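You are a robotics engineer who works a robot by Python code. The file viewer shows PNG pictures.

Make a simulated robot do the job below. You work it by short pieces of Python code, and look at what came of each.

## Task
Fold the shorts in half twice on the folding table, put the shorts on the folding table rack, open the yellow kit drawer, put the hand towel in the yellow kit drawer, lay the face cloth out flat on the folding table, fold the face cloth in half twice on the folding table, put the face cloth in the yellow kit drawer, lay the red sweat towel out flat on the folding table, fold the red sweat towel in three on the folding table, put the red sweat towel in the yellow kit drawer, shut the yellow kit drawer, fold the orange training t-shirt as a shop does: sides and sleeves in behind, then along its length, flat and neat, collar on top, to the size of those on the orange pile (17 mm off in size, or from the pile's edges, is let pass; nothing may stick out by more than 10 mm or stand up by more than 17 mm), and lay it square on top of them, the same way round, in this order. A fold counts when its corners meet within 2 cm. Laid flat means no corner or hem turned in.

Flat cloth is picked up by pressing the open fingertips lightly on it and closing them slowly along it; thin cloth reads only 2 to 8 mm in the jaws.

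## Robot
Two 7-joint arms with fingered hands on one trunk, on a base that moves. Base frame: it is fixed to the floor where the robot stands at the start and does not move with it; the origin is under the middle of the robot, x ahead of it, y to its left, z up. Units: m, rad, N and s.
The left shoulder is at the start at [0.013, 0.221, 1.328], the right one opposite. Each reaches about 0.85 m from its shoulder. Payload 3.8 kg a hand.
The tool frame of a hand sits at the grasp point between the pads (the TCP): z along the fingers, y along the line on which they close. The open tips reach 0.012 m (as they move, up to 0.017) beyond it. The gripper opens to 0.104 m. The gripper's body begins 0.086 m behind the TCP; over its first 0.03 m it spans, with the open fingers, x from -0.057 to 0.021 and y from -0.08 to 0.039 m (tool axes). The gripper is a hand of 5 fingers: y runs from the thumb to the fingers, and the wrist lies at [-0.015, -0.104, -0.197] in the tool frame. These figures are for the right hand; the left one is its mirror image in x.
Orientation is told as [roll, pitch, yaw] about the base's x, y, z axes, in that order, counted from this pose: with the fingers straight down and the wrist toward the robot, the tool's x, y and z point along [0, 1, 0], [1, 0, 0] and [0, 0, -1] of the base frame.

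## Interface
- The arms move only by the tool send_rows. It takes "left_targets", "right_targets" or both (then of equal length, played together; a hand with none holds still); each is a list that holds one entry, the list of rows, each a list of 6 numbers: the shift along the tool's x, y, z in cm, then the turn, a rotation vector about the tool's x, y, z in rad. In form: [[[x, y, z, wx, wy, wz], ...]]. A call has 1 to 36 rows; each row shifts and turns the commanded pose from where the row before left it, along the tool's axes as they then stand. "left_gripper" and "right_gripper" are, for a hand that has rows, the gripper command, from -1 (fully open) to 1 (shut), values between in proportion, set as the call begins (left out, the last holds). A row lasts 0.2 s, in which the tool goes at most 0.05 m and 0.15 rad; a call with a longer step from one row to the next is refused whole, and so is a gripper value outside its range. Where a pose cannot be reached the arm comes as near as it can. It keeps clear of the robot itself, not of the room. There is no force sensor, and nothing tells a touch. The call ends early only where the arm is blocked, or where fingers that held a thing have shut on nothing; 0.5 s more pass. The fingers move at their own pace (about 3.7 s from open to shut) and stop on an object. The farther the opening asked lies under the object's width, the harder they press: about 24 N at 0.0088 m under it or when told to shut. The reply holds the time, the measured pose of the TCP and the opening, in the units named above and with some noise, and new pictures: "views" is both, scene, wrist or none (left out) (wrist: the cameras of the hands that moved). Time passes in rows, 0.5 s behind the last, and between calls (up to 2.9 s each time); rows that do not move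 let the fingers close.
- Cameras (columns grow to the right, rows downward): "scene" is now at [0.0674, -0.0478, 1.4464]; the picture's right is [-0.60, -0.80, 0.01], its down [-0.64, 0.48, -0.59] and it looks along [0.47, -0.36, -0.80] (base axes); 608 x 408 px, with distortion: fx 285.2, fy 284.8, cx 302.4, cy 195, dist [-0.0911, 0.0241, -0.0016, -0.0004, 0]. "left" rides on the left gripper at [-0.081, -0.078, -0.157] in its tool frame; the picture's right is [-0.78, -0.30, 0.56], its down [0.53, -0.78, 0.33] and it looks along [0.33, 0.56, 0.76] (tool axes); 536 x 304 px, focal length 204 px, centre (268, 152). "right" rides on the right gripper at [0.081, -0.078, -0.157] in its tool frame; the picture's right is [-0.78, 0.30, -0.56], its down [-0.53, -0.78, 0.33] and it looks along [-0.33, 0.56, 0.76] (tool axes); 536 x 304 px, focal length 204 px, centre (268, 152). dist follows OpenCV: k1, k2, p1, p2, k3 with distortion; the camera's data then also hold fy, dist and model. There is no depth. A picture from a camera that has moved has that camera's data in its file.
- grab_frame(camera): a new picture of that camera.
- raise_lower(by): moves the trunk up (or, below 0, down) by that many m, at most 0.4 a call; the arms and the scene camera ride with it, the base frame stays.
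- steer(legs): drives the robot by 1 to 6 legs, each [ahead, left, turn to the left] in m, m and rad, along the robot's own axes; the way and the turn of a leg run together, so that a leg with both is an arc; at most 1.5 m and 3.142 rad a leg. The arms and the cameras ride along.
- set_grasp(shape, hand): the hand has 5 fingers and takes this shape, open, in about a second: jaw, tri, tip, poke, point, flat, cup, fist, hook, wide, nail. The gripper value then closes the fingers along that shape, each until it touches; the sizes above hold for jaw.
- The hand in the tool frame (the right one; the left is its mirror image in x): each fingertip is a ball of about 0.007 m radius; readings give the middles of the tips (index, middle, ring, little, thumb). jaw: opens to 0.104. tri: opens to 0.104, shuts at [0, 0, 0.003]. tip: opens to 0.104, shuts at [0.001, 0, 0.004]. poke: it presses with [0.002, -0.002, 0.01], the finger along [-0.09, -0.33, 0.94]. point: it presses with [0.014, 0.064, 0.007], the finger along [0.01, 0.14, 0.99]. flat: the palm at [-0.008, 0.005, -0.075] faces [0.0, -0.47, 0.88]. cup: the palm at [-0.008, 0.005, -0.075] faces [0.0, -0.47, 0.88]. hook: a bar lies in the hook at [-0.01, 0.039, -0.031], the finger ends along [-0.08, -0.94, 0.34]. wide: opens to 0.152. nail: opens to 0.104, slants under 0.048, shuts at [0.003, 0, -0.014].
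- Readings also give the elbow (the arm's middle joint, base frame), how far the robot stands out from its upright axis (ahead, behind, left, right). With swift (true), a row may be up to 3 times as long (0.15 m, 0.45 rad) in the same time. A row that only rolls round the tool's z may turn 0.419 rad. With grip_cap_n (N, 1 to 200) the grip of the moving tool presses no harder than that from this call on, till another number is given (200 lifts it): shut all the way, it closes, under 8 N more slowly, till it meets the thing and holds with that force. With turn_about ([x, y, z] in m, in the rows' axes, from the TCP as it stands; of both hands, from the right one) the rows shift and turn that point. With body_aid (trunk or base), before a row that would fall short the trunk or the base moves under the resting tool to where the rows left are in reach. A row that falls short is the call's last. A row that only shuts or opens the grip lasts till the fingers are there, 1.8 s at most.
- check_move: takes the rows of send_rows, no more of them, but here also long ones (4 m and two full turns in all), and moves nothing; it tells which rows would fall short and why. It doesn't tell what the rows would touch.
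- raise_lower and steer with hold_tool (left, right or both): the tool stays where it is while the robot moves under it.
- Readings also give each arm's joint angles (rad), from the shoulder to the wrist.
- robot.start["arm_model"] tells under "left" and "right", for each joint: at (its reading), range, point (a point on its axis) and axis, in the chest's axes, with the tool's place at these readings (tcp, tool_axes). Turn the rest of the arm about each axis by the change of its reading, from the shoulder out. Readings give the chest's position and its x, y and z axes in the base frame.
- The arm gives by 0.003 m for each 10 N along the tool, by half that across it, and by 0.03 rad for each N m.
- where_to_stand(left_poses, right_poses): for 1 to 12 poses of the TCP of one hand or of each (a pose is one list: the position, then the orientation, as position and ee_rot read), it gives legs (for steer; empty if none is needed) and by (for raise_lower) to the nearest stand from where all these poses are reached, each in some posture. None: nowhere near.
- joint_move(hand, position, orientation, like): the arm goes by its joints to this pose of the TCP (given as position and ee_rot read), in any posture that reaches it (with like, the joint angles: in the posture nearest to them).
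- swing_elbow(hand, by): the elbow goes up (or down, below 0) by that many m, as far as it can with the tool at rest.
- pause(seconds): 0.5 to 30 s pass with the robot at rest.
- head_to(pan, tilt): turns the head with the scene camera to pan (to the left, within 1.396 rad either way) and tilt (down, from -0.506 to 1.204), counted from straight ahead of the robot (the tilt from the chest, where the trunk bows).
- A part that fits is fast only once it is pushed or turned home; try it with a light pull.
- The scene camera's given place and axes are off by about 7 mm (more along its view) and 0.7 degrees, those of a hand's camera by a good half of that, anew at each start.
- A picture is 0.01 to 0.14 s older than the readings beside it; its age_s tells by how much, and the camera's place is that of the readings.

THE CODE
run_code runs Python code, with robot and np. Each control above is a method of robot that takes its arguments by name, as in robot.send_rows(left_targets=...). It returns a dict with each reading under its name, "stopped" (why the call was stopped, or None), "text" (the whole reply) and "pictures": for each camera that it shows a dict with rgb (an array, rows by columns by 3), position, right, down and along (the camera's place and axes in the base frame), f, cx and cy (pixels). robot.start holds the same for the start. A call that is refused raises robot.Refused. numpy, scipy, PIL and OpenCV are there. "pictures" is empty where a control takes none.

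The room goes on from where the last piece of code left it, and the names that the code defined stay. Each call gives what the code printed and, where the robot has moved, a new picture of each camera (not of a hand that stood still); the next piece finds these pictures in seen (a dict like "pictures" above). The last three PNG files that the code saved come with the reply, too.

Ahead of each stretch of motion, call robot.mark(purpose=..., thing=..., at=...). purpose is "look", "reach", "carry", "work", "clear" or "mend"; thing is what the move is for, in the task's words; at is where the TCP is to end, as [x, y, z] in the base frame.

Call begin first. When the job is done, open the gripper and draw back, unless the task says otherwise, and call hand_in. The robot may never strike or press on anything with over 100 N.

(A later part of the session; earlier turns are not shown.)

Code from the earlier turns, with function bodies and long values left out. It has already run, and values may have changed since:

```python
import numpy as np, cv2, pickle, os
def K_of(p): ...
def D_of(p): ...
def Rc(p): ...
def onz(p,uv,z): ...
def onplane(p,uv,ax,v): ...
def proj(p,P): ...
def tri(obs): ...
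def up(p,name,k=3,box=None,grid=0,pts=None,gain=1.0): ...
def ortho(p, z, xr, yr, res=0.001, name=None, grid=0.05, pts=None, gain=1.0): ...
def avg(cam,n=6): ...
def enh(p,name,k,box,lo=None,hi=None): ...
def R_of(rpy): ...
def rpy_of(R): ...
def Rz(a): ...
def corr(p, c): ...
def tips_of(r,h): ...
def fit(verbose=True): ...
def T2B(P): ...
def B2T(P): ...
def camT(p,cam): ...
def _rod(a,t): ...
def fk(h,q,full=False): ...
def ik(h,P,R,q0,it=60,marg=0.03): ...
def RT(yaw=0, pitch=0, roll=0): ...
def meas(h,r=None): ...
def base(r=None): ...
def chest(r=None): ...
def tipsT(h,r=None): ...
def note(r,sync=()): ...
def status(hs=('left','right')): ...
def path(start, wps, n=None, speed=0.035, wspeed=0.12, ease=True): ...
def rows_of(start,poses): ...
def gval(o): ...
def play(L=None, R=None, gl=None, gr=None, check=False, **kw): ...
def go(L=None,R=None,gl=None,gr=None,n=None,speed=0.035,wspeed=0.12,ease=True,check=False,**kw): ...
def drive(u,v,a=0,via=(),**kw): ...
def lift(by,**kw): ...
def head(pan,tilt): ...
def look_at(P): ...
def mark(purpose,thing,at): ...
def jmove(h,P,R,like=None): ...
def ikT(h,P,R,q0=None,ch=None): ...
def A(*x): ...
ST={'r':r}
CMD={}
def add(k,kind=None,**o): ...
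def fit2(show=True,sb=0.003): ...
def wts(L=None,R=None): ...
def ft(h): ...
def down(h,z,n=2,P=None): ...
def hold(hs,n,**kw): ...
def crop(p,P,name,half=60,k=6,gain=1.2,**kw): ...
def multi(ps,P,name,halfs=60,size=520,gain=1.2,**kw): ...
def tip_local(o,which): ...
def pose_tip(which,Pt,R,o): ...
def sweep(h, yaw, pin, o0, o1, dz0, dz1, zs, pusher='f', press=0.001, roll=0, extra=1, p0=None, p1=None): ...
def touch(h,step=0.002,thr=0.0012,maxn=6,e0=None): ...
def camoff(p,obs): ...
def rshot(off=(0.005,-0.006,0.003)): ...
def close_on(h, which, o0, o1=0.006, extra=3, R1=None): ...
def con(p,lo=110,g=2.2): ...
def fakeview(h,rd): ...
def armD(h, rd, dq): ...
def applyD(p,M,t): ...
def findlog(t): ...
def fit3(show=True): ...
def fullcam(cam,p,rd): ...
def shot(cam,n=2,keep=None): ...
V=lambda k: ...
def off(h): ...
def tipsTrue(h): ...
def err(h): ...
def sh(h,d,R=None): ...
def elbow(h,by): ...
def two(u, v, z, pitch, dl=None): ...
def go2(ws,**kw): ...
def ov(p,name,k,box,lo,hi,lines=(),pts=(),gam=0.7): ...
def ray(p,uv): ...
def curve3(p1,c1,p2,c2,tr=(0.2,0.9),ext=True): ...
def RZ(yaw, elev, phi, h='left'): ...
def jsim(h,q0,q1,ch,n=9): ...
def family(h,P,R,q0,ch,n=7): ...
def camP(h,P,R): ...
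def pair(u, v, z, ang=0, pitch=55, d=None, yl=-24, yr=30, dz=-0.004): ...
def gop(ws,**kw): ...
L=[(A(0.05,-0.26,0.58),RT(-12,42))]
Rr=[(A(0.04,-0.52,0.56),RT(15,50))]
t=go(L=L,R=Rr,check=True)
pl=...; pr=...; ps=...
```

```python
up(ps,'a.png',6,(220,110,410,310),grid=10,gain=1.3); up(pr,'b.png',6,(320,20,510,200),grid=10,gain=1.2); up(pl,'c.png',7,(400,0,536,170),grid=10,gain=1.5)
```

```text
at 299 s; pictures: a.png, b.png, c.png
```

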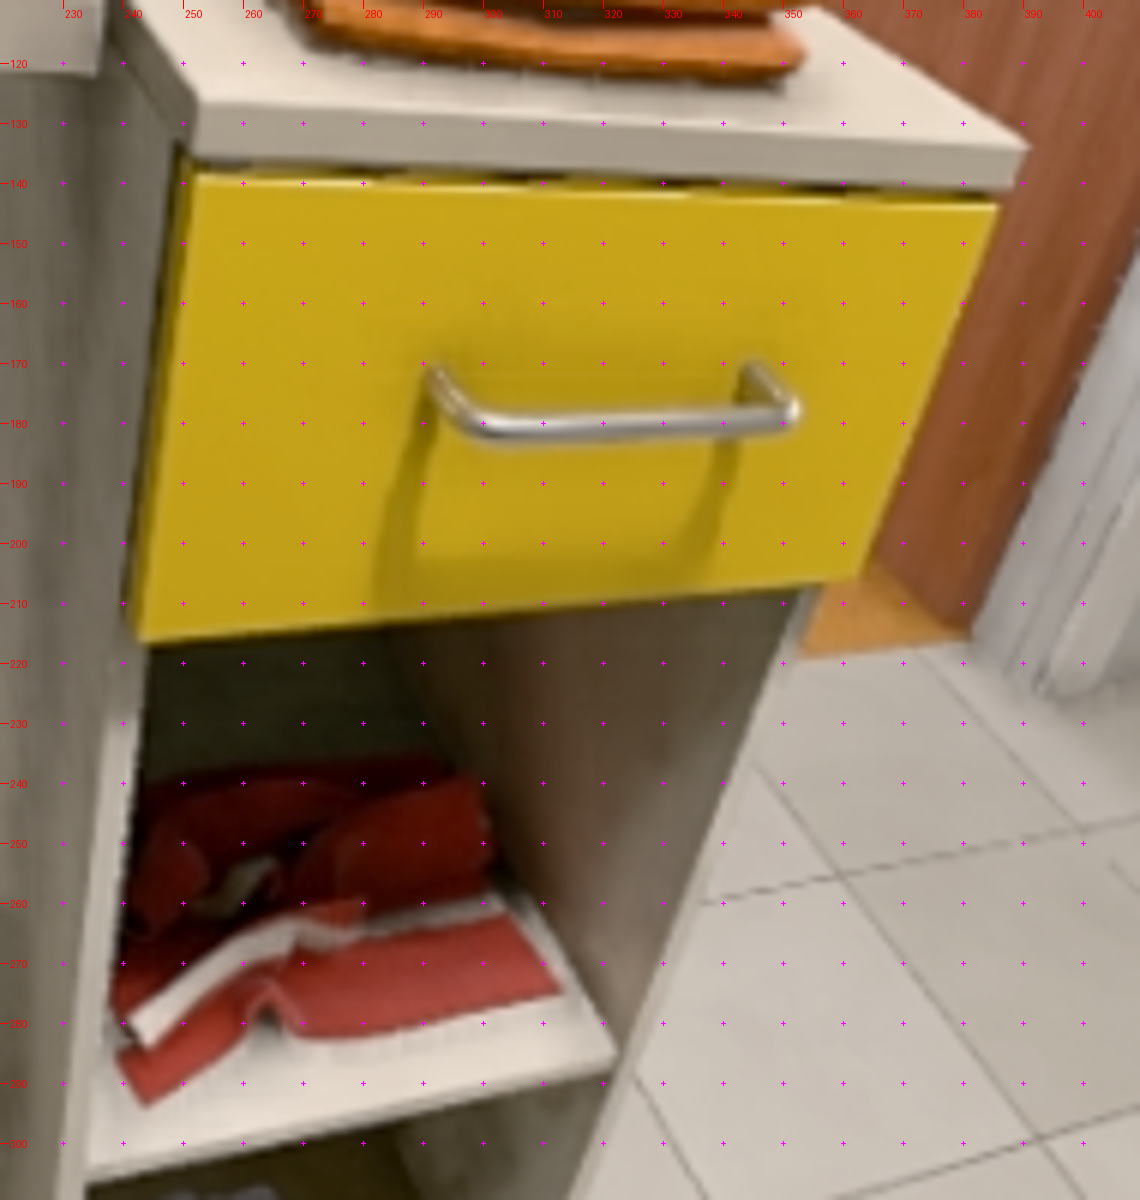

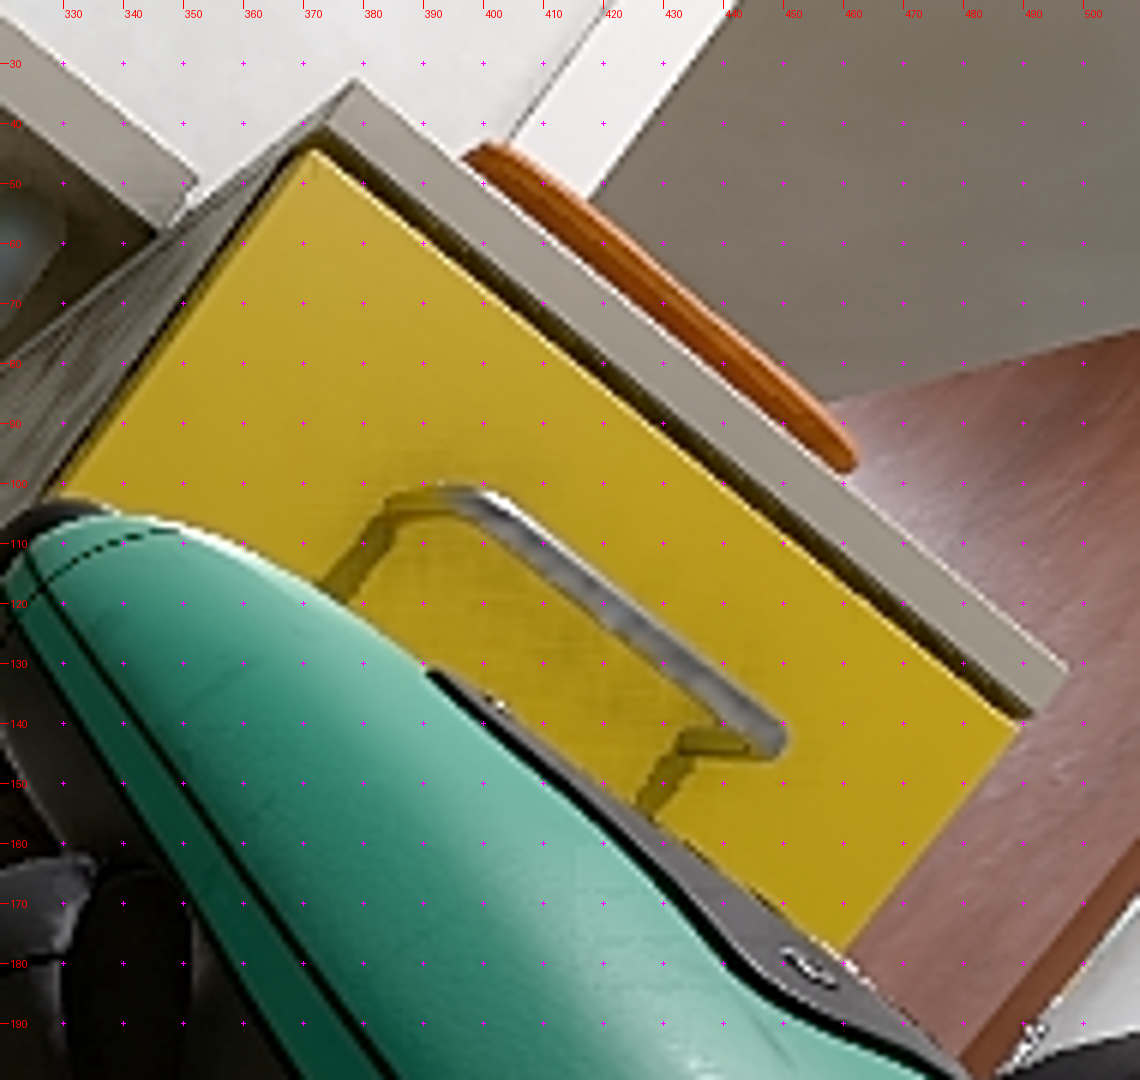

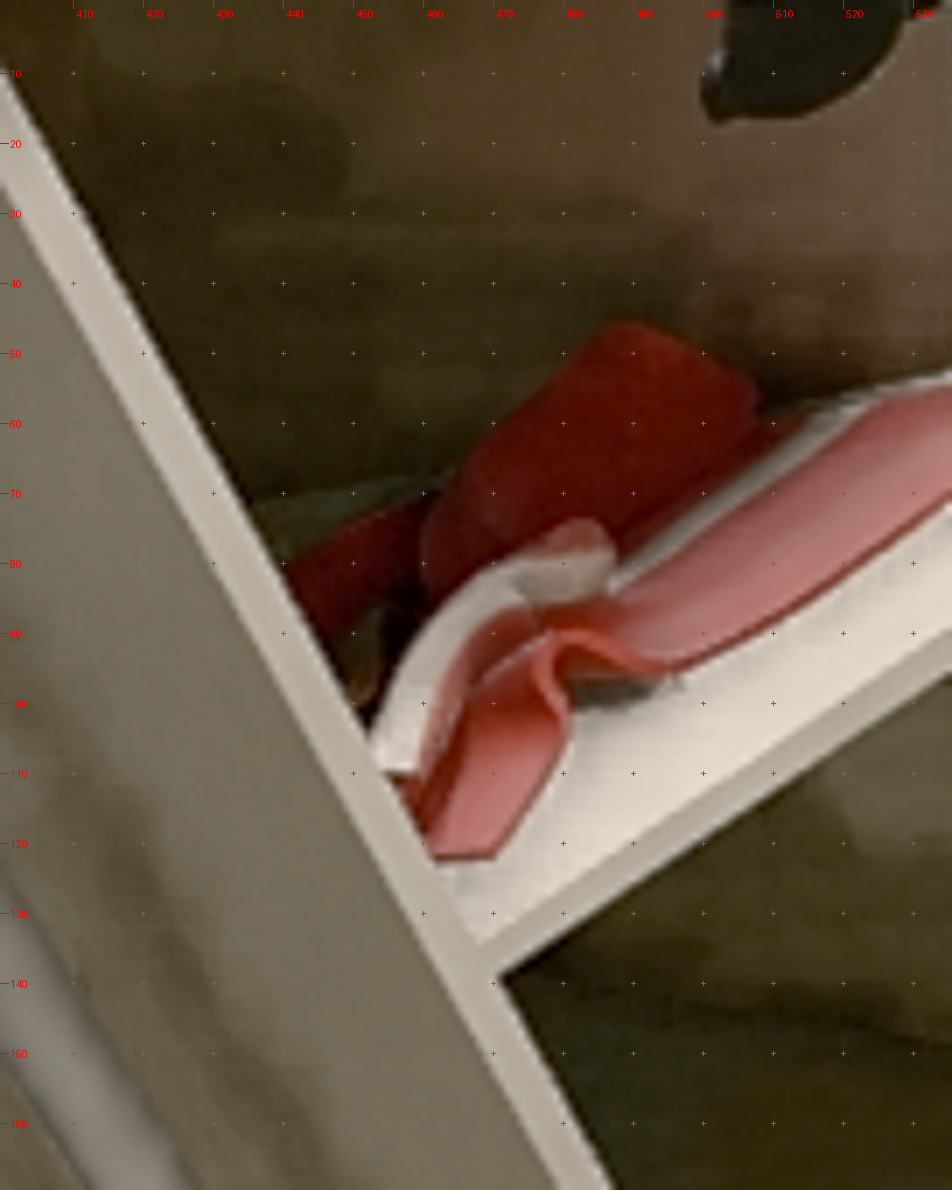

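```python
np.set_printoptions(precision=4,suppress=True)
for nm,o in dict(
 drTL=[(ps,(251.7,138.5)),(pr,(371.8,44.3))], drTR=[(ps,(386,143.5)),(pr,(489.5,141))],
 topFL=[(ps,(252.5,126.3)),(pr,(378.5,32.5))], topFR=[(ps,(391.5,133.5)),(pr,(498,131))],
 hL=[(ps,(298.5,180.3)),(pr,(398,102.5))], hR=[(ps,(351,178)),(pr,(448.5,143))], pL=[(ps,(291.5,171.5)),(pr,(385,103.5))], pR=[(ps,(344.5,171.3)),(pr,(433,143))],
 shelfL=[(ps,(234,303.5)),(pl,(468,134.5)),(pr,(223.5,252.5))], tableFR=[(ps,(237,109)),(pr,(352.5,50))],
 redNL=[(ps,(243.7,293.7)),(pl,(470,122))], redNR=[(ps,(313.5,275)),(pr,(321,299))], redArch=[(ps,(263.5,274)),(pl,(481,90.5))]).items():
    print(nm,*tri(o))
print('drBL',onplane(ps,(242.5,216.5),0,-0.085),'drBR',onplane(ps,(363,206),0,-0.085))
print('shelfR',onplane(ps,(322.5,285),0,-0.067))
ortho(ps,0.36,(-0.12,0.5),(-1.3,-0.85),0.0006,'a.png',0.05,gain=1.8)
```

```text
drTL [-0.0801 -0.9065  0.8367] [array([0.3, 0. ]), array([-0.2, -0.1])]
drTR [-0.0807 -1.1972  0.8371] [array([0.2, 0.1]), array([-0.3, -0.1])]
topFL [-0.0812 -0.9042  0.8584] [array([-0.1, -0. ]), array([0.1, 0. ])]
topFR [-0.0817 -1.199   0.8608] [array([-0.4, -0.1]), array([0.6, 0.2])]
hL [-0.1115 -0.9936  0.7715] [array([0.3, 0. ]), array([-0.3, -0.1])]
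hR [-0.1104 -1.1104  0.7723] [array([0.1, 0. ]), array([-0.1, -0.1])]
pL [-0.0801 -0.9911  0.7722] [array([-0.2, -0. ]), array([0.2, 0.1])]
pR [-0.0799 -1.1123  0.7706] [array([-0.4, -0.1]), array([0.5, 0.2])]
shelfL [-0.0595 -0.9184  0.3605] [array([0.3, 0.6]), array([-1.5,  0. ]), array([0.3, 0.2])]
tableFR [ 0.0054 -0.8977  0.8574] [array([-0.3, -0. ]), array([0.2, 0.1])]
redNL [-0.0356 -0.9505  0.3628] [array([0.3, 0.3]), array([-0.8,  0. ])]
redNR [-0.023  -1.1718  0.3697] [array([0.3, 0.1]), array([-0.3, -0.3])]
redArch [-0.0054 -1.0156  0.3903] [array([1.1, 1. ]), array([-3.1,  0.3])]
drBL [-0.085  -0.9053  0.6766] drBR [-0.085  -1.1957  0.6768]
shelfR [-0.067  -1.1796  0.3728]
at 299 s; pictures: a.png
```

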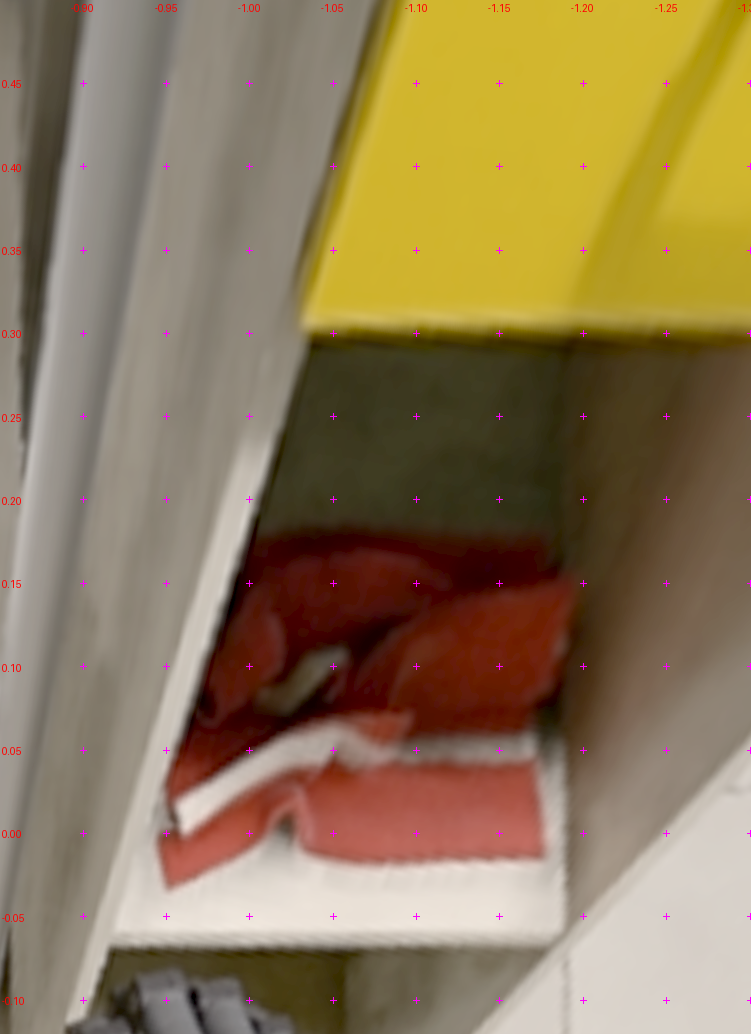

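```python
HB=A(-0.1115,-1.052,0.772); RH=RT(0,76)
mark('reach','yellow kit drawer',HB)
lift(0.27); status()
drive(-0.735,-0.70,0); status()
Ppre=HB-0.06*RH[:,2]
wp=[(A(-0.23,-0.96,0.81),RT(8,65)),(Ppre,RH)]
t=go(R=wp+[(HB+A(0.006,0,0),RH),(HB+A(-0.38,0,0),RH)],check=True)
```

```text
t 302.8 base [-0.8235 -0.7275 -0.0025] chest [-0.8287 -0.7249  1.2074] trunk [-0.279, 0.177] out [0.6, 0.38, 0.46, 0.47]
  left [-0.2584 -0.6066  0.8491] err [0. 0. 0.] mm [0. 0. 0.] open 0.0398 q [0.286, 0.649, -0.726, 1.803, -0.665, -0.51, 1.344] elb [-0.7157 -0.3433  0.9692]
  right [-0.2717 -0.8651  0.8288] err [0. 0. 0.] mm [0. 0. 0.] open 0.0342 q [0.216, 0.681, -0.742, 1.709, 1.819, 0.443, -1.161] elb [-0.7382 -1.1147  0.9699]
t 304.6 base [-0.7333 -0.6942  0.0015] chest [-0.7382 -0.697   1.2076] trunk [-0.279, 0.178] out [0.6, 0.36, 0.46, 0.47]
  left [-0.1687 -0.5779  0.8494] err [0. 0. 0.] mm [0. 0. 0.] open 0.0398 q [0.288, 0.651, -0.728, 1.805, -0.665, -0.511, 1.344] elb [-0.6268 -0.3149  0.97  ]
  right [-0.1817 -0.8371  0.8286] err [0. 0. 0.] mm [0. 0. 0.] open 0.0342 q [0.218, 0.684, -0.742, 1.714, 1.845, 0.442, -1.183] elb [-0.6481 -1.0878  0.9699]
check: right hand would fall short: row 14 (row 14: the arm is stretched; short by 0.013 m and 0.0 rad; another posture of the arm reaches the last pose; with body_aid the robot looks for a place from which the rows are in reach)
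right fingertips at the last pose, as now bent (base frame): [[0.095, -1.032, 0.794], [0.098, -1.049, 0.795], [0.098, -1.066, 0.796], [0.088, -1.082, 0.801], [0.083, -1.04, 0.746]]
at 305 s; pictures: scene, right, left
```

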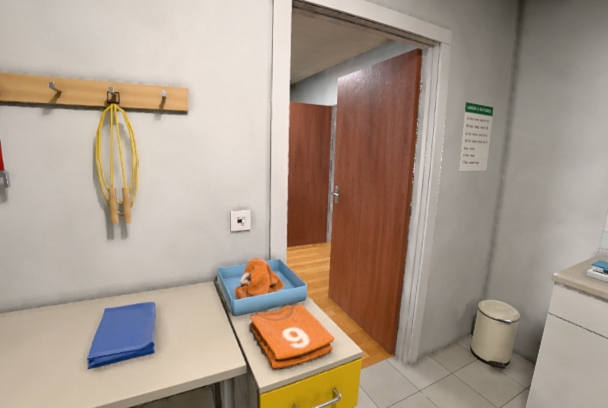

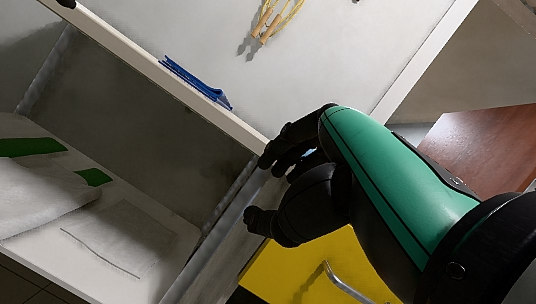

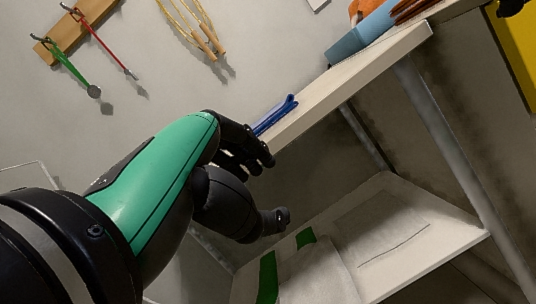

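```python
lift(-0.05); look_at(A(-0.2,-1.0,0.76))
wp=[(A(-0.21,-0.96,0.785),RT(8,65)),(Ppre,RH)]
t=go(R=wp+[(HB+A(0.006,0,0),RH),(HB+A(-0.38,0,0),RH)],check=True)
if 'every row' in t:
    go(R=wp,gr=gval(0.04),n=9); status(['right'])
    ps=shot('scene',6); pr=shot('right',6)
    bar=[A(-0.1115,v,0.772) for v in (-0.995,-1.025,-1.052,-1.08,-1.11)]
    up(pr,'a.png',4,(150,90,400,280),pts=bar+list(tipsT('right')),gain=1.2); up(ps,'b.png',5,(220,100,440,280),pts=bar+list(tipsT('right')))
```

```text
check: every row is in reach
right fingertips at the last pose, as now bent (base frame): [[0.096, -1.031, 0.793], [0.099, -1.048, 0.794], [0.099, -1.065, 0.794], [0.09, -1.081, 0.8], [0.085, -1.039, 0.745]]
t 309.3 base [-0.7336 -0.6942  0.0015] chest [-0.7248 -0.6973  1.1566] trunk [-0.229, 0.228] out [0.6, 0.36, 0.38, 0.49]
  right [-0.1695 -1.0516  0.7855] err [ 0.2401  0.3546 -1.0153] mm [0.003 0.001 0.   ] open 0.038 q [0.225, 0.775, -0.665, 1.264, 1.086, 1.019, -0.243] elb [-0.645  -1.1105  0.9331]
at 309 s; pictures: scene, right, left, a.png, b.png
```

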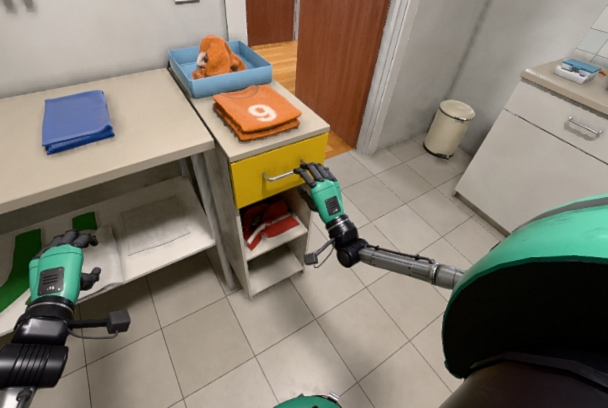

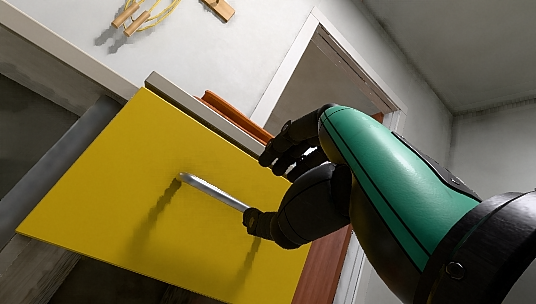

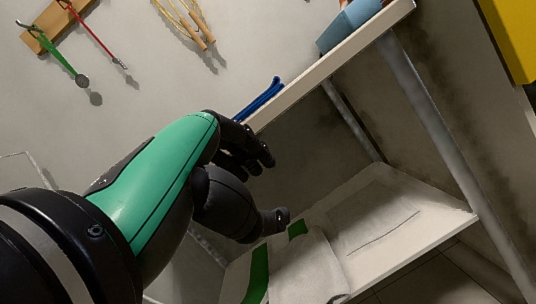

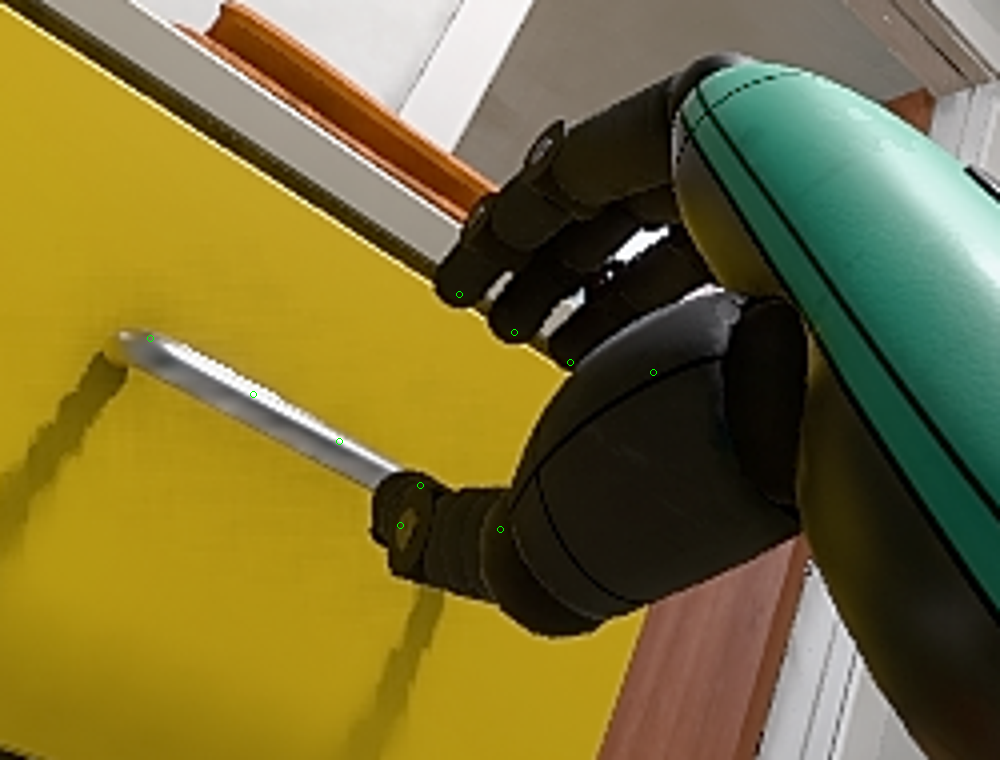

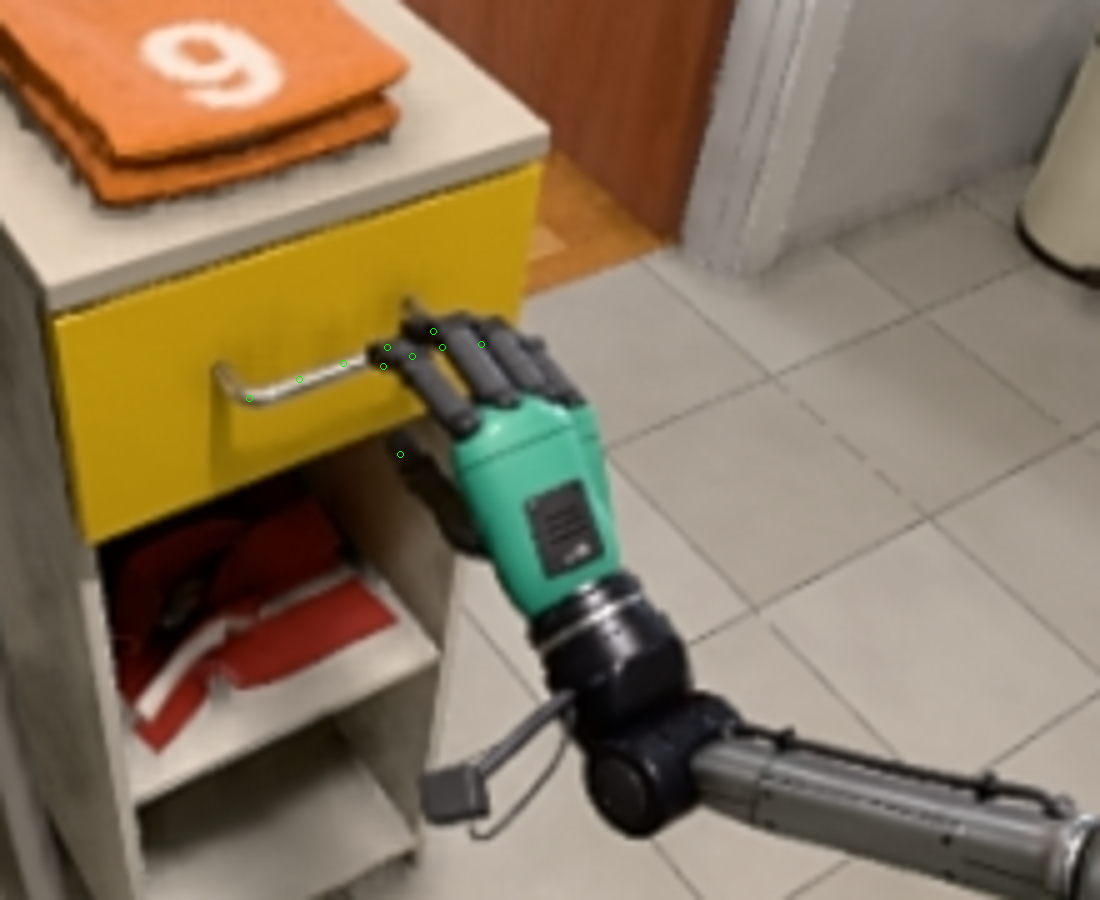

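```python
Pg=HB+A(0.005,0.008,-0.004)
go(R=[(Pg,RH)],n=5)
hold(['right'],8,gr=1.0); status(['right']); print(ST['r']['right_fingertips'])
mark('work','yellow kit drawer',Pg+A(-0.36,0,0))
go(R=[(Pg+A(-0.04,0,0),RH)],n=4); print(err('right'),ST['r']['right_fingertips'])
ps=shot('scene',4); up(ps,'b.png',4,(200,100,460,300))
```

```text
t 313.8 base [-0.7336 -0.6942  0.0015] chest [-0.7234 -0.6978  1.1564] trunk [-0.229, 0.228] out [0.65, 0.36, 0.38, 0.43]
  right [-0.1052 -1.0436  0.7652] err [ 1.3133  0.3622 -2.8   ] mm [-0.008 -0.002 -0.003] open 0.0 q [0.485, 0.579, -0.749, 0.876, 0.955, 1.028, -0.105] elb [-0.5798 -1.0628  0.919 ]
[[0.0046, 0.0014, 0.0023], [-0.0109, 0.001, 0.0006], [-0.0264, 0.001, 0.0003], [-0.043, 0.0063, -0.0105], [-0.0004, -0.0073, 0.002]]
[ 2.2 -0.  -2.5] [[0.0046, 0.0014, 0.0023], [-0.0109, 0.001, 0.0006], [-0.0264, 0.001, 0.0003], [-0.0434, 0.0045, -0.0121], [-0.0004, -0.0073, 0.002]]
at 315 s; pictures: scene, right, b.png
```

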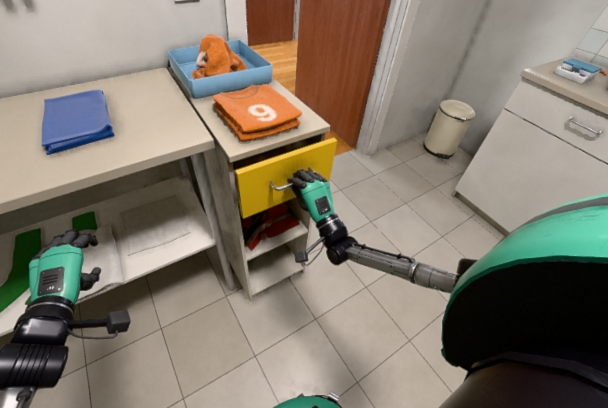

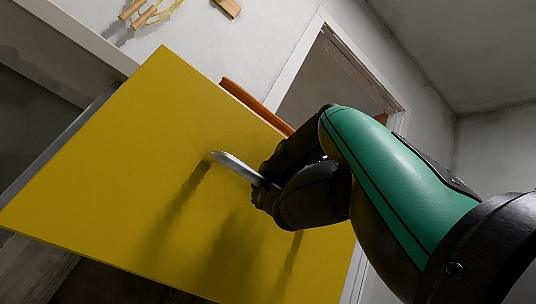

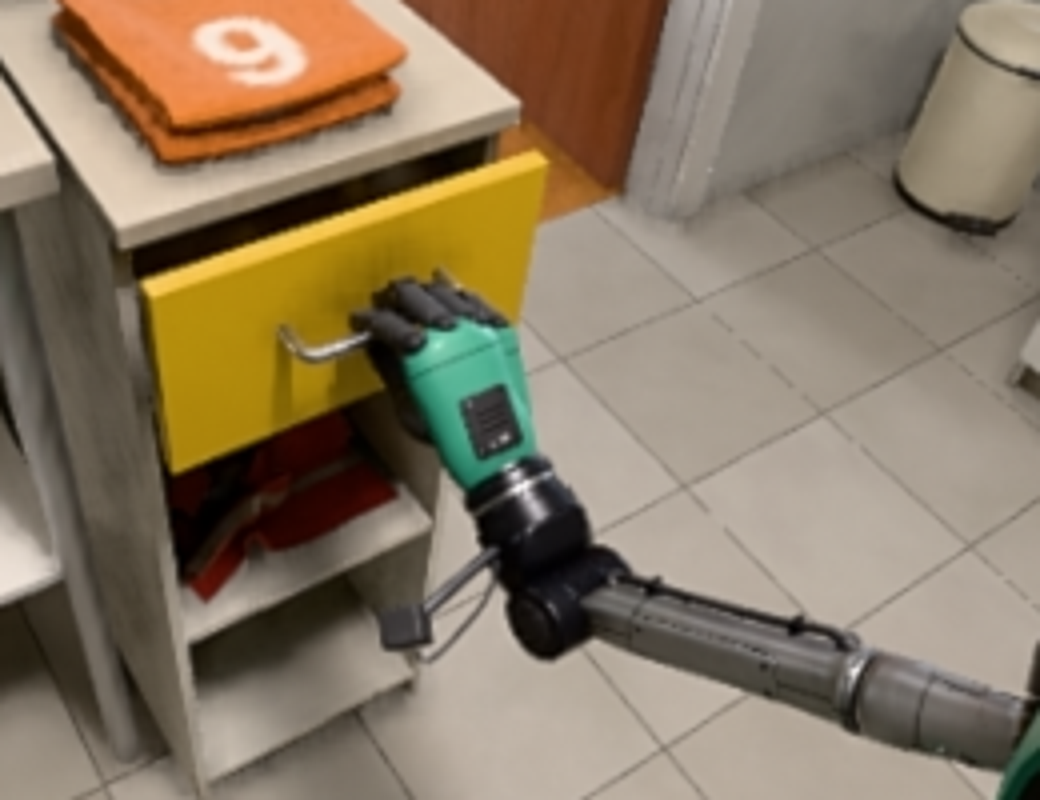

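```python
Pg[2]-=0.002
go(R=[(Pg+A(-0.25,0,0),RH)],n=9); status(['right']); print(ST['r']['right_fingertips'])
ps=shot('scene',4); up(ps,'b.png',4,(200,100,480,340))
```

```text
t 317.3 base [-0.7336 -0.6942  0.0015] chest [-0.7248 -0.6974  1.1566] trunk [-0.229, 0.228] out [0.6, 0.36, 0.38, 0.53]
  right [-0.3561 -1.0444  0.7662] err [ 0.4493 -0.3833  0.2   ] mm [-0.016 -0.004 -0.003] open 0.0 q [-0.307, 0.972, -0.618, 1.599, 1.122, 1.375, -0.377] elb [-0.7421 -1.1507  0.98  ]
[[0.0053, 0.002, 0.0037], [-0.0099, 0.0013, 0.0011], [-0.0264, 0.001, 0.0003], [-0.0416, 0.0068, -0.011], [0.0003, -0.0055, 0.0018]]
at 317 s; pictures: scene, right, b.png
```

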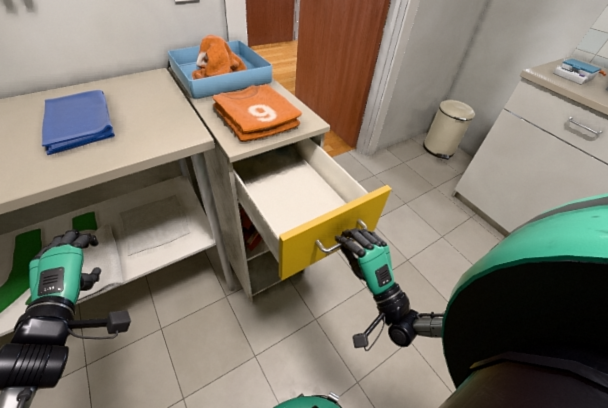

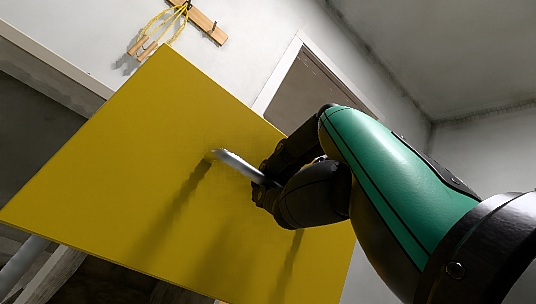

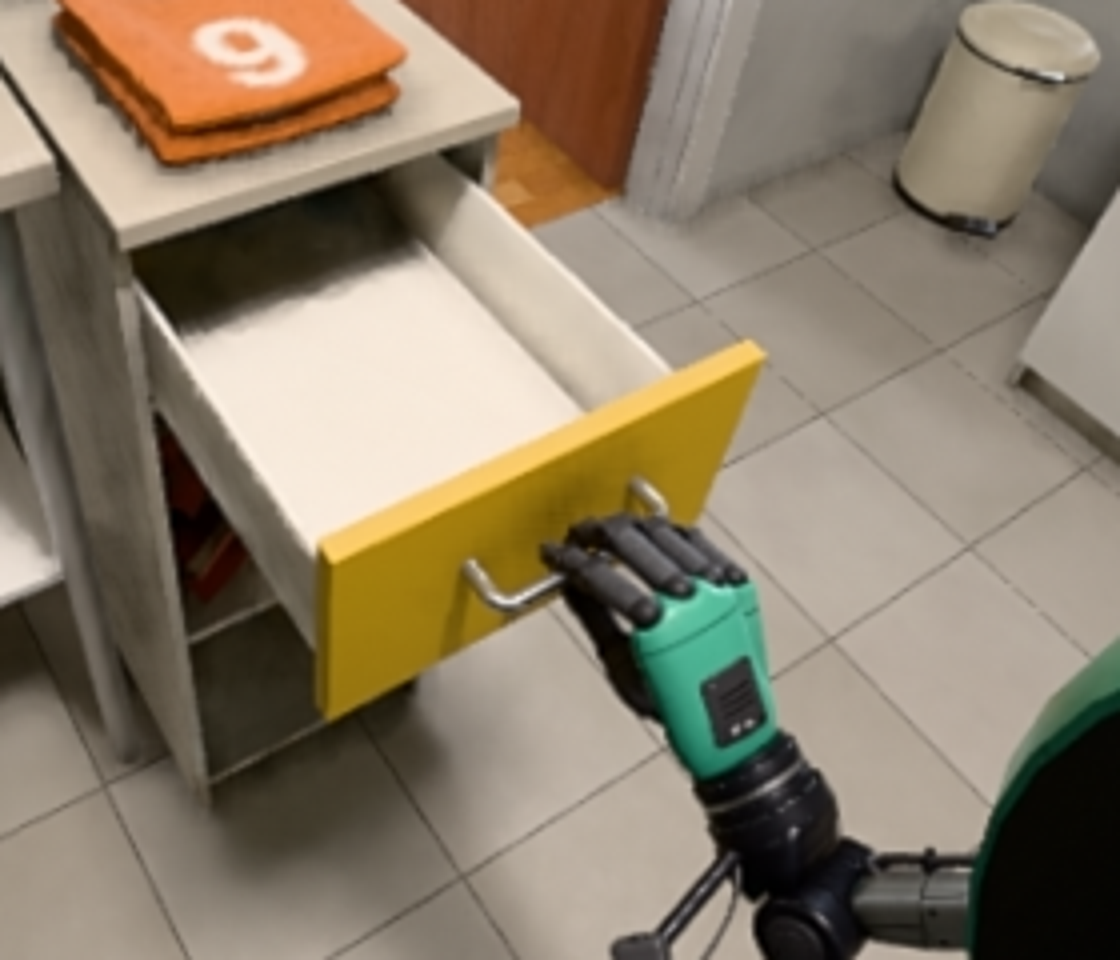

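```python
for s in (0.28,0.305,0.33,0.35,0.37):
    go(R=[(Pg+A(-s,0,0),RH)],n=2,ease=False); e=err('right'); print(s,e,ST['r']['right_fingertips'][0],ST['r']['right_fingertips'][4])
    if e[0]>4: break
status(['right'])
ps=shot('scene',6,keep='dr1'); pr=shot('right',4); up(ps,'b.png',4,(200,100,480,370),grid=20)
```

```text
0.28 [ 0.6 -0.5  0.6] [0.0074, 0.0021, 0.0044] [0.0003, -0.0055, 0.0018]
0.305 [ 1.2 -0.5  0.7] [0.0074, 0.0021, 0.0044] [0.0003, -0.0055, 0.0018]
0.33 [ 1.1 -0.6  0.7] [0.0066, 0.002, 0.0027] [0.0003, -0.0055, 0.0018]
0.35 [ 1.2 -0.5  0.8] [0.0065, 0.0013, 0.0027] [0.0003, -0.0055, 0.0018]
0.37 [ 1.4 -0.6  0.7] [0.0076, 0.002, 0.0033] [0.0011, -0.006, 0.0023]
t 321.3 base [-0.7336 -0.6942  0.0015] chest [-0.7249 -0.6977  1.1564] trunk [-0.229, 0.228] out [0.6, 0.36, 0.38, 0.54]
  right [-0.4751 -1.0446  0.7667] err [ 1.3888 -0.5846  0.7   ] mm [-0.004  0.    -0.002] open 0.0 q [-0.585, 1.047, -0.651, 1.674, 1.086, 1.653, -0.405] elb [-0.7765 -1.1616  1.0142]
at 321 s; pictures: scene, right, b.png
```

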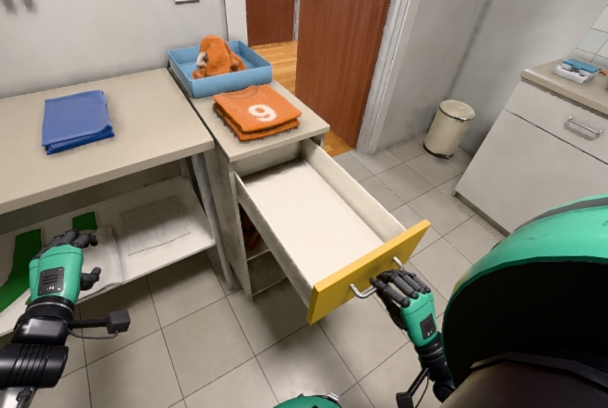

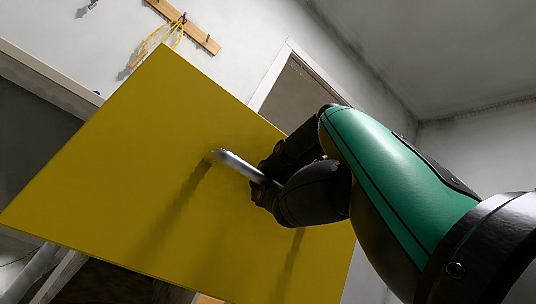

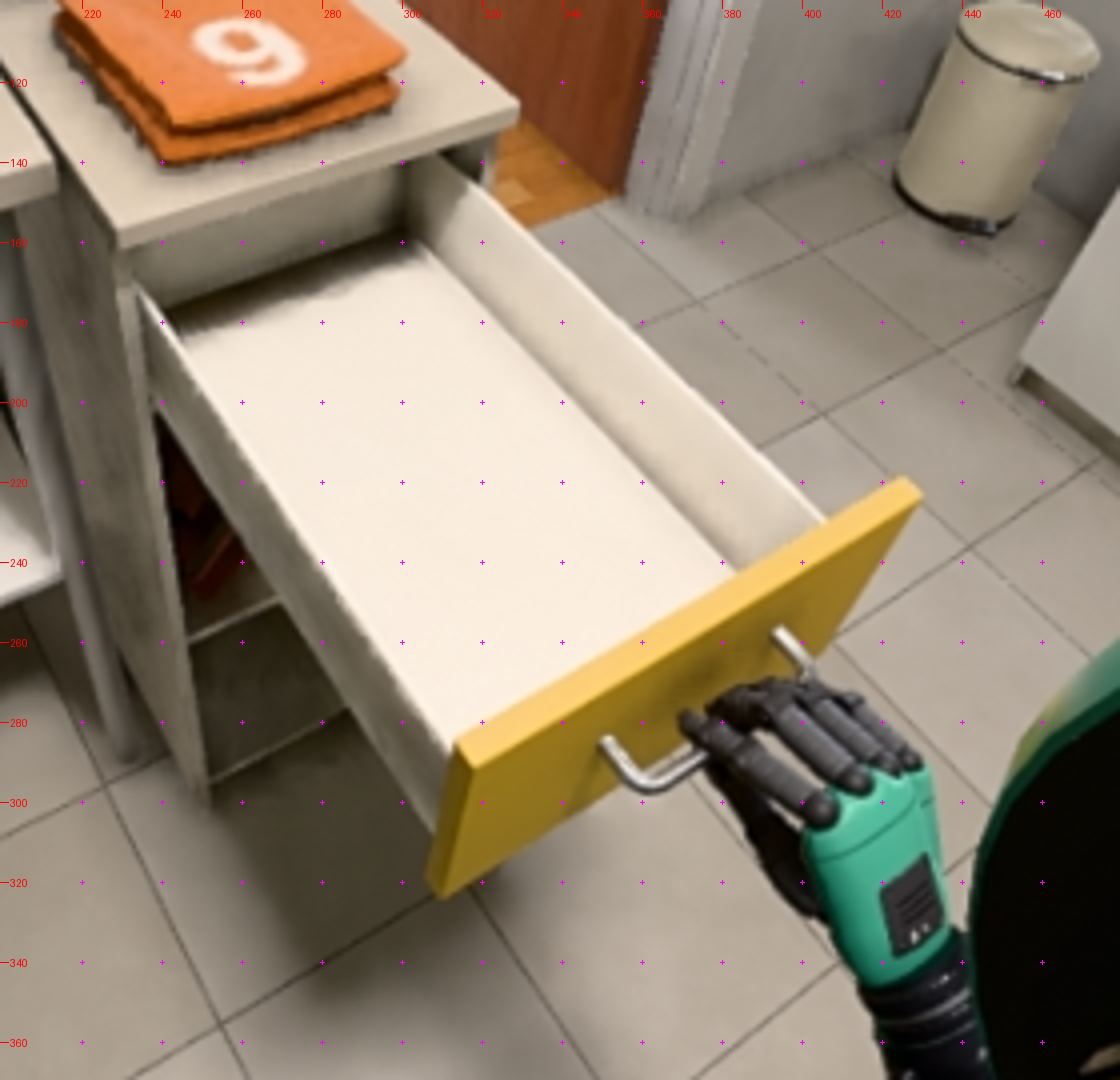

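```python
print('front', onz(ps,(317.5,290),0.837), onz(ps,(430,222.5),0.837), onz(ps,(313.5,285),0.837))
for z in (0.79,0.80,0.81,0.82):
    print(z,'L',onz(ps,(270,222),z)[1],onz(ps,(300,266),z)[1],'R',onz(ps,(340,168),z)[1],onz(ps,(390,214),z)[1])
for v in (-1.16,-1.165,-1.17):
    print(v,'floor',onplane(ps,(384,242),1,v),onplane(ps,(302,157.5),1,v))
print('left bottom',onplane(ps,(238.5,199),1,-0.93),onplane(ps,(307,306),1,-0.93))
ortho(ps,0.875,(-0.05,0.5),(-0.95,-0.4),0.0006,'a.png',0.05)
```

```text
front [-0.4508 -0.9074  0.837 ] [-0.4507 -1.1982  0.837 ] [-0.4398 -0.9066  0.837 ]
0.79 L -0.923391337985183 -0.922808372820837 R -1.1734224672338005 -1.1784768878125504
0.8 L -0.9198401756616369 -0.9192689537005554 R -1.1648346980033566 -1.1697873027415195
0.81 L -0.9162890133380908 -0.9157295345802738 R -1.1562469287729127 -1.161097717670489
0.82 L -0.9127378510145446 -0.9121901154599923 R -1.1476591595424688 -1.1524081325994584
-1.16 floor [-0.394  -1.16    0.7213] [-0.0177 -1.16    0.7153]
-1.165 floor [-0.3915 -1.165   0.7145] [-0.0107 -1.165   0.7083]
-1.17 floor [-0.389  -1.17    0.7076] [-0.0036 -1.17    0.7014]
left bottom [-0.0345 -0.93    0.6561] [-0.4103 -0.93    0.6543]
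at 321 s; pictures: a.png
```

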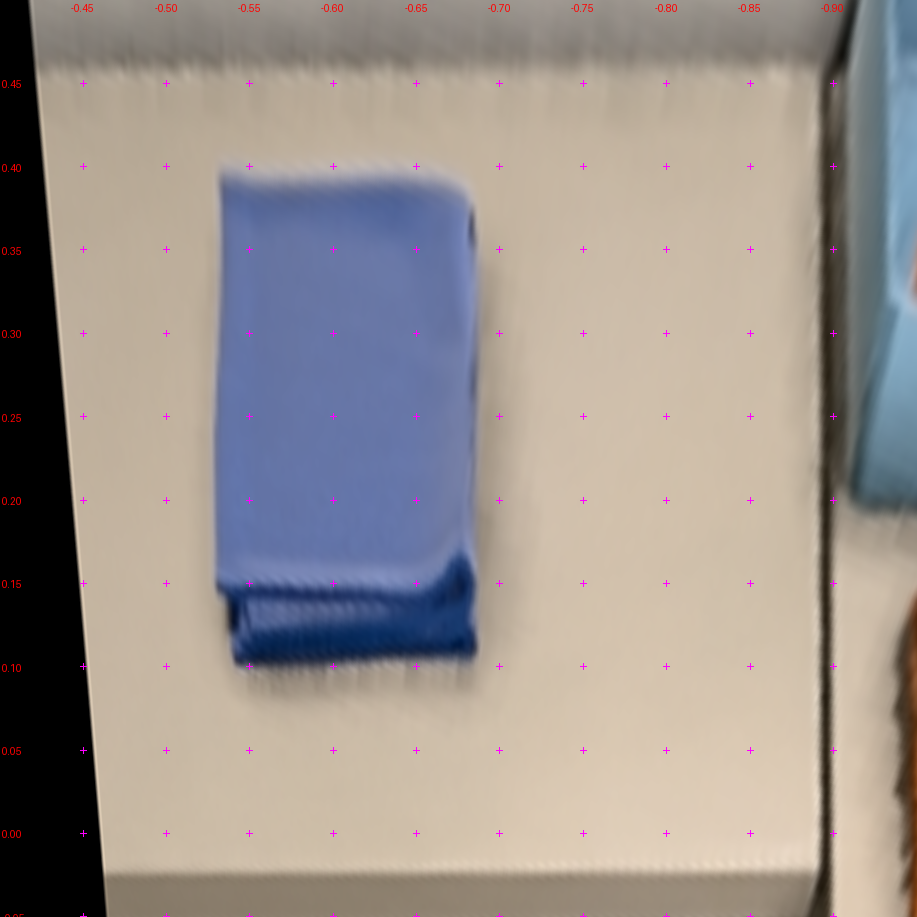

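```python
P,R=CMD['right']
mark('clear','yellow kit drawer',A(-0.50,-1.03,0.90))
hold(['right'],6,gr=gval(0.045))
Rr=[(P+A(-0.035,0,0.006),R),(A(-0.525,-1.035,0.85),RT(0,62)),(A(-0.45,-0.96,0.94),RT(0,42)),(A(-0.22,-0.74,0.92),RT(0,18))]
L=[(A(-0.30,-0.38,0.90),RT(-10,30))]
t=go(L=L,R=Rr,check=True)
if 'every row' in t:
    go(L=L,R=Rr,n=22); status()
    mark('reach','hand towel',A(0.165,-0.605,0.90))
    lift(0.08); drive(-0.50,-0.63,0); look_at(A(0.12,-0.66,0.86)); status()
    ps=shot('scene',6); pr=shot('right',6)
    ortho(ps,0.872,(-0.05,0.5),(-0.85,-0.4),0.0006,'a.png',0.05); up(pr,'b.png',2)
```

```text
check: right hand would fall short: row 8, 9, 10, 11, 12, 13, 14, 15, 16, 17, 18, 19, 20, 21 (row 8: joint 4 at its end (1 is at the shoulder); short by 0.035 m and 0.07 rad; another posture of the arm reaches the last pose; with body_aid the robot looks for a place from which the rows are in reach)
left fingertips at the last pose, as now bent (base frame): [[0.187, -0.351, 0.909], [0.187, -0.334, 0.909], [0.186, -0.317, 0.913], [0.182, -0.303, 0.924], [0.139, -0.345, 0.882]]
right fingertips at the last pose, as now bent (base frame): [[0.33, -0.675, 0.925], [0.333, -0.692, 0.925], [0.335, -0.707, 0.929], [0.336, -0.724, 0.941], [0.275, -0.69, 0.908]]
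at 324 s; pictures: scene, right
```

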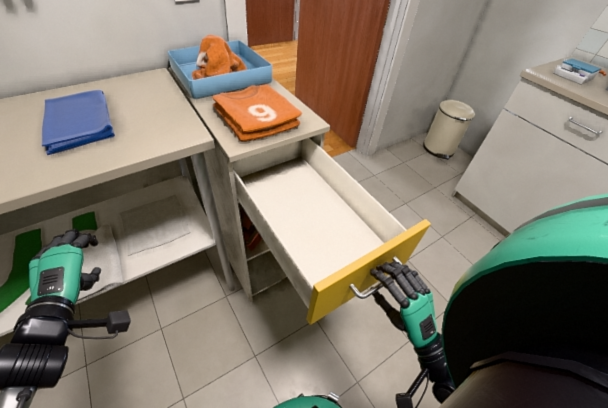

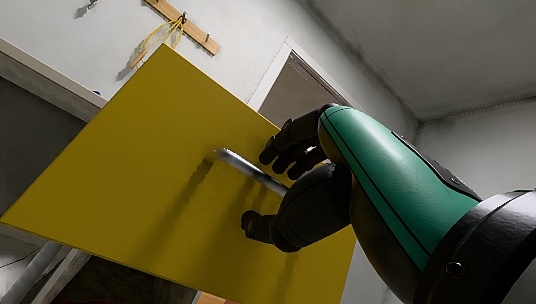

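```python
P,R=CMD['right']
go(R=[(P+A(-0.04,0,0.004),R)],n=3)
lift(0.13); status()
Rr=[(A(-0.40,-1.0,0.925),RT(0,62)),(A(-0.26,-0.86,0.94),RT(0,35)),(A(-0.13,-0.69,0.94),RT(3,15))]
L=[(A(-0.30,-0.38,0.95),RT(-10,30))]
t=go(L=L,R=Rr,check=True)
if 'every row' in t:
    mark('reach','hand towel',A(0.165,-0.605,0.90))
    go(L=L,R=Rr,n=18); status()
    drive(-0.50,-0.63,0); look_at(A(0.12,-0.66,0.86)); status()
    ps=shot('scene',6); pr=shot('right',6)
    ortho(ps,0.872,(-0.05,0.5),(-0.85,-0.4),0.0006,'a.png',0.05); up(pr,'b.png',2)
```

```text
t 327.1 base [-0.7336 -0.6942  0.0015] chest [-0.7562 -0.697   1.2884] trunk [-0.359, 0.098] out [0.6, 0.36, 0.36, 0.5]
  left [-0.1696 -0.5784  0.9284] err [0. 0. 0.] mm [0. 0. 0.] open 0.0398 q [0.035, 0.229, -0.288, 1.733, -0.089, -0.312, 0.316] elb [-0.6852 -0.4187  1.001 ]
  right [-0.5161 -1.0434  0.8989] err [0. 0. 0.] mm [0. 0. 0.] open 0.0436 q [-0.894, 0.806, -0.298, 1.655, 0.84, 1.485, -0.262] elb [-0.8671 -1.1229  1.1391]
check: every row is in reach
left fingertips at the last pose, as now bent (base frame): [[0.187, -0.351, 0.961], [0.187, -0.334, 0.961], [0.186, -0.317, 0.965], [0.181, -0.303, 0.976], [0.139, -0.345, 0.934]]
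right fingertips at the last pose, as now bent (base frame): [[0.409, -0.608, 0.943], [0.413, -0.625, 0.943], [0.416, -0.641, 0.947], [0.419, -0.656, 0.959], [0.354, -0.627, 0.929]]
t 331.2 base [-0.7336 -0.6942  0.0015] chest [-0.7564 -0.6971  1.2885] trunk [-0.359, 0.098] out [0.66, 0.36, 0.52, 0.34]
  left [-0.3003 -0.3804  0.9511] err [-0.2837 -0.4181  1.1   ] mm [ 0.001 -0.006  0.003] open 0.0398 q [-0.595, 0.86, 0.192, 2.149, 0.372, -0.337, 0.466] elb [-0.7993 -0.2509  1.1191]
  right [-0.1306 -0.6893  0.9393] err [-0.6304  0.7175 -0.7   ] mm [-0.005 -0.001  0.001] open 0.0436 q [0.515, -0.087, -0.536, 1.379, 2.859, 1.047, -2.573] elb [-0.5594 -0.8786  1.0439]
t 335.0 base [-0.4979 -0.6338 -0.0025] chest [-0.525  -0.6335  1.2885] trunk [-0.359, 0.097] out [0.66, 0.39, 0.52, 0.35]
  left [-0.0686 -0.317   0.9507] err [ 0.9888  0.4386 -0.9   ] mm [-0.001  0.    -0.001] open 0.0398 q [-0.599, 0.86, 0.194, 2.149, 0.372, -0.337, 0.466] elb [-0.5682 -0.1873  1.1199]
  right [ 0.1009 -0.6267  0.9393] err [ 0.6252  0.0953 -0.9   ] mm [-0.     0.002 -0.   ] open 0.0436 q [0.513, -0.087, -0.536, 1.379, 2.859, 1.047, -2.573] elb [-0.3284 -0.8159  1.044 ]
at 335 s; pictures: scene, right, left, a.png, b.png
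```

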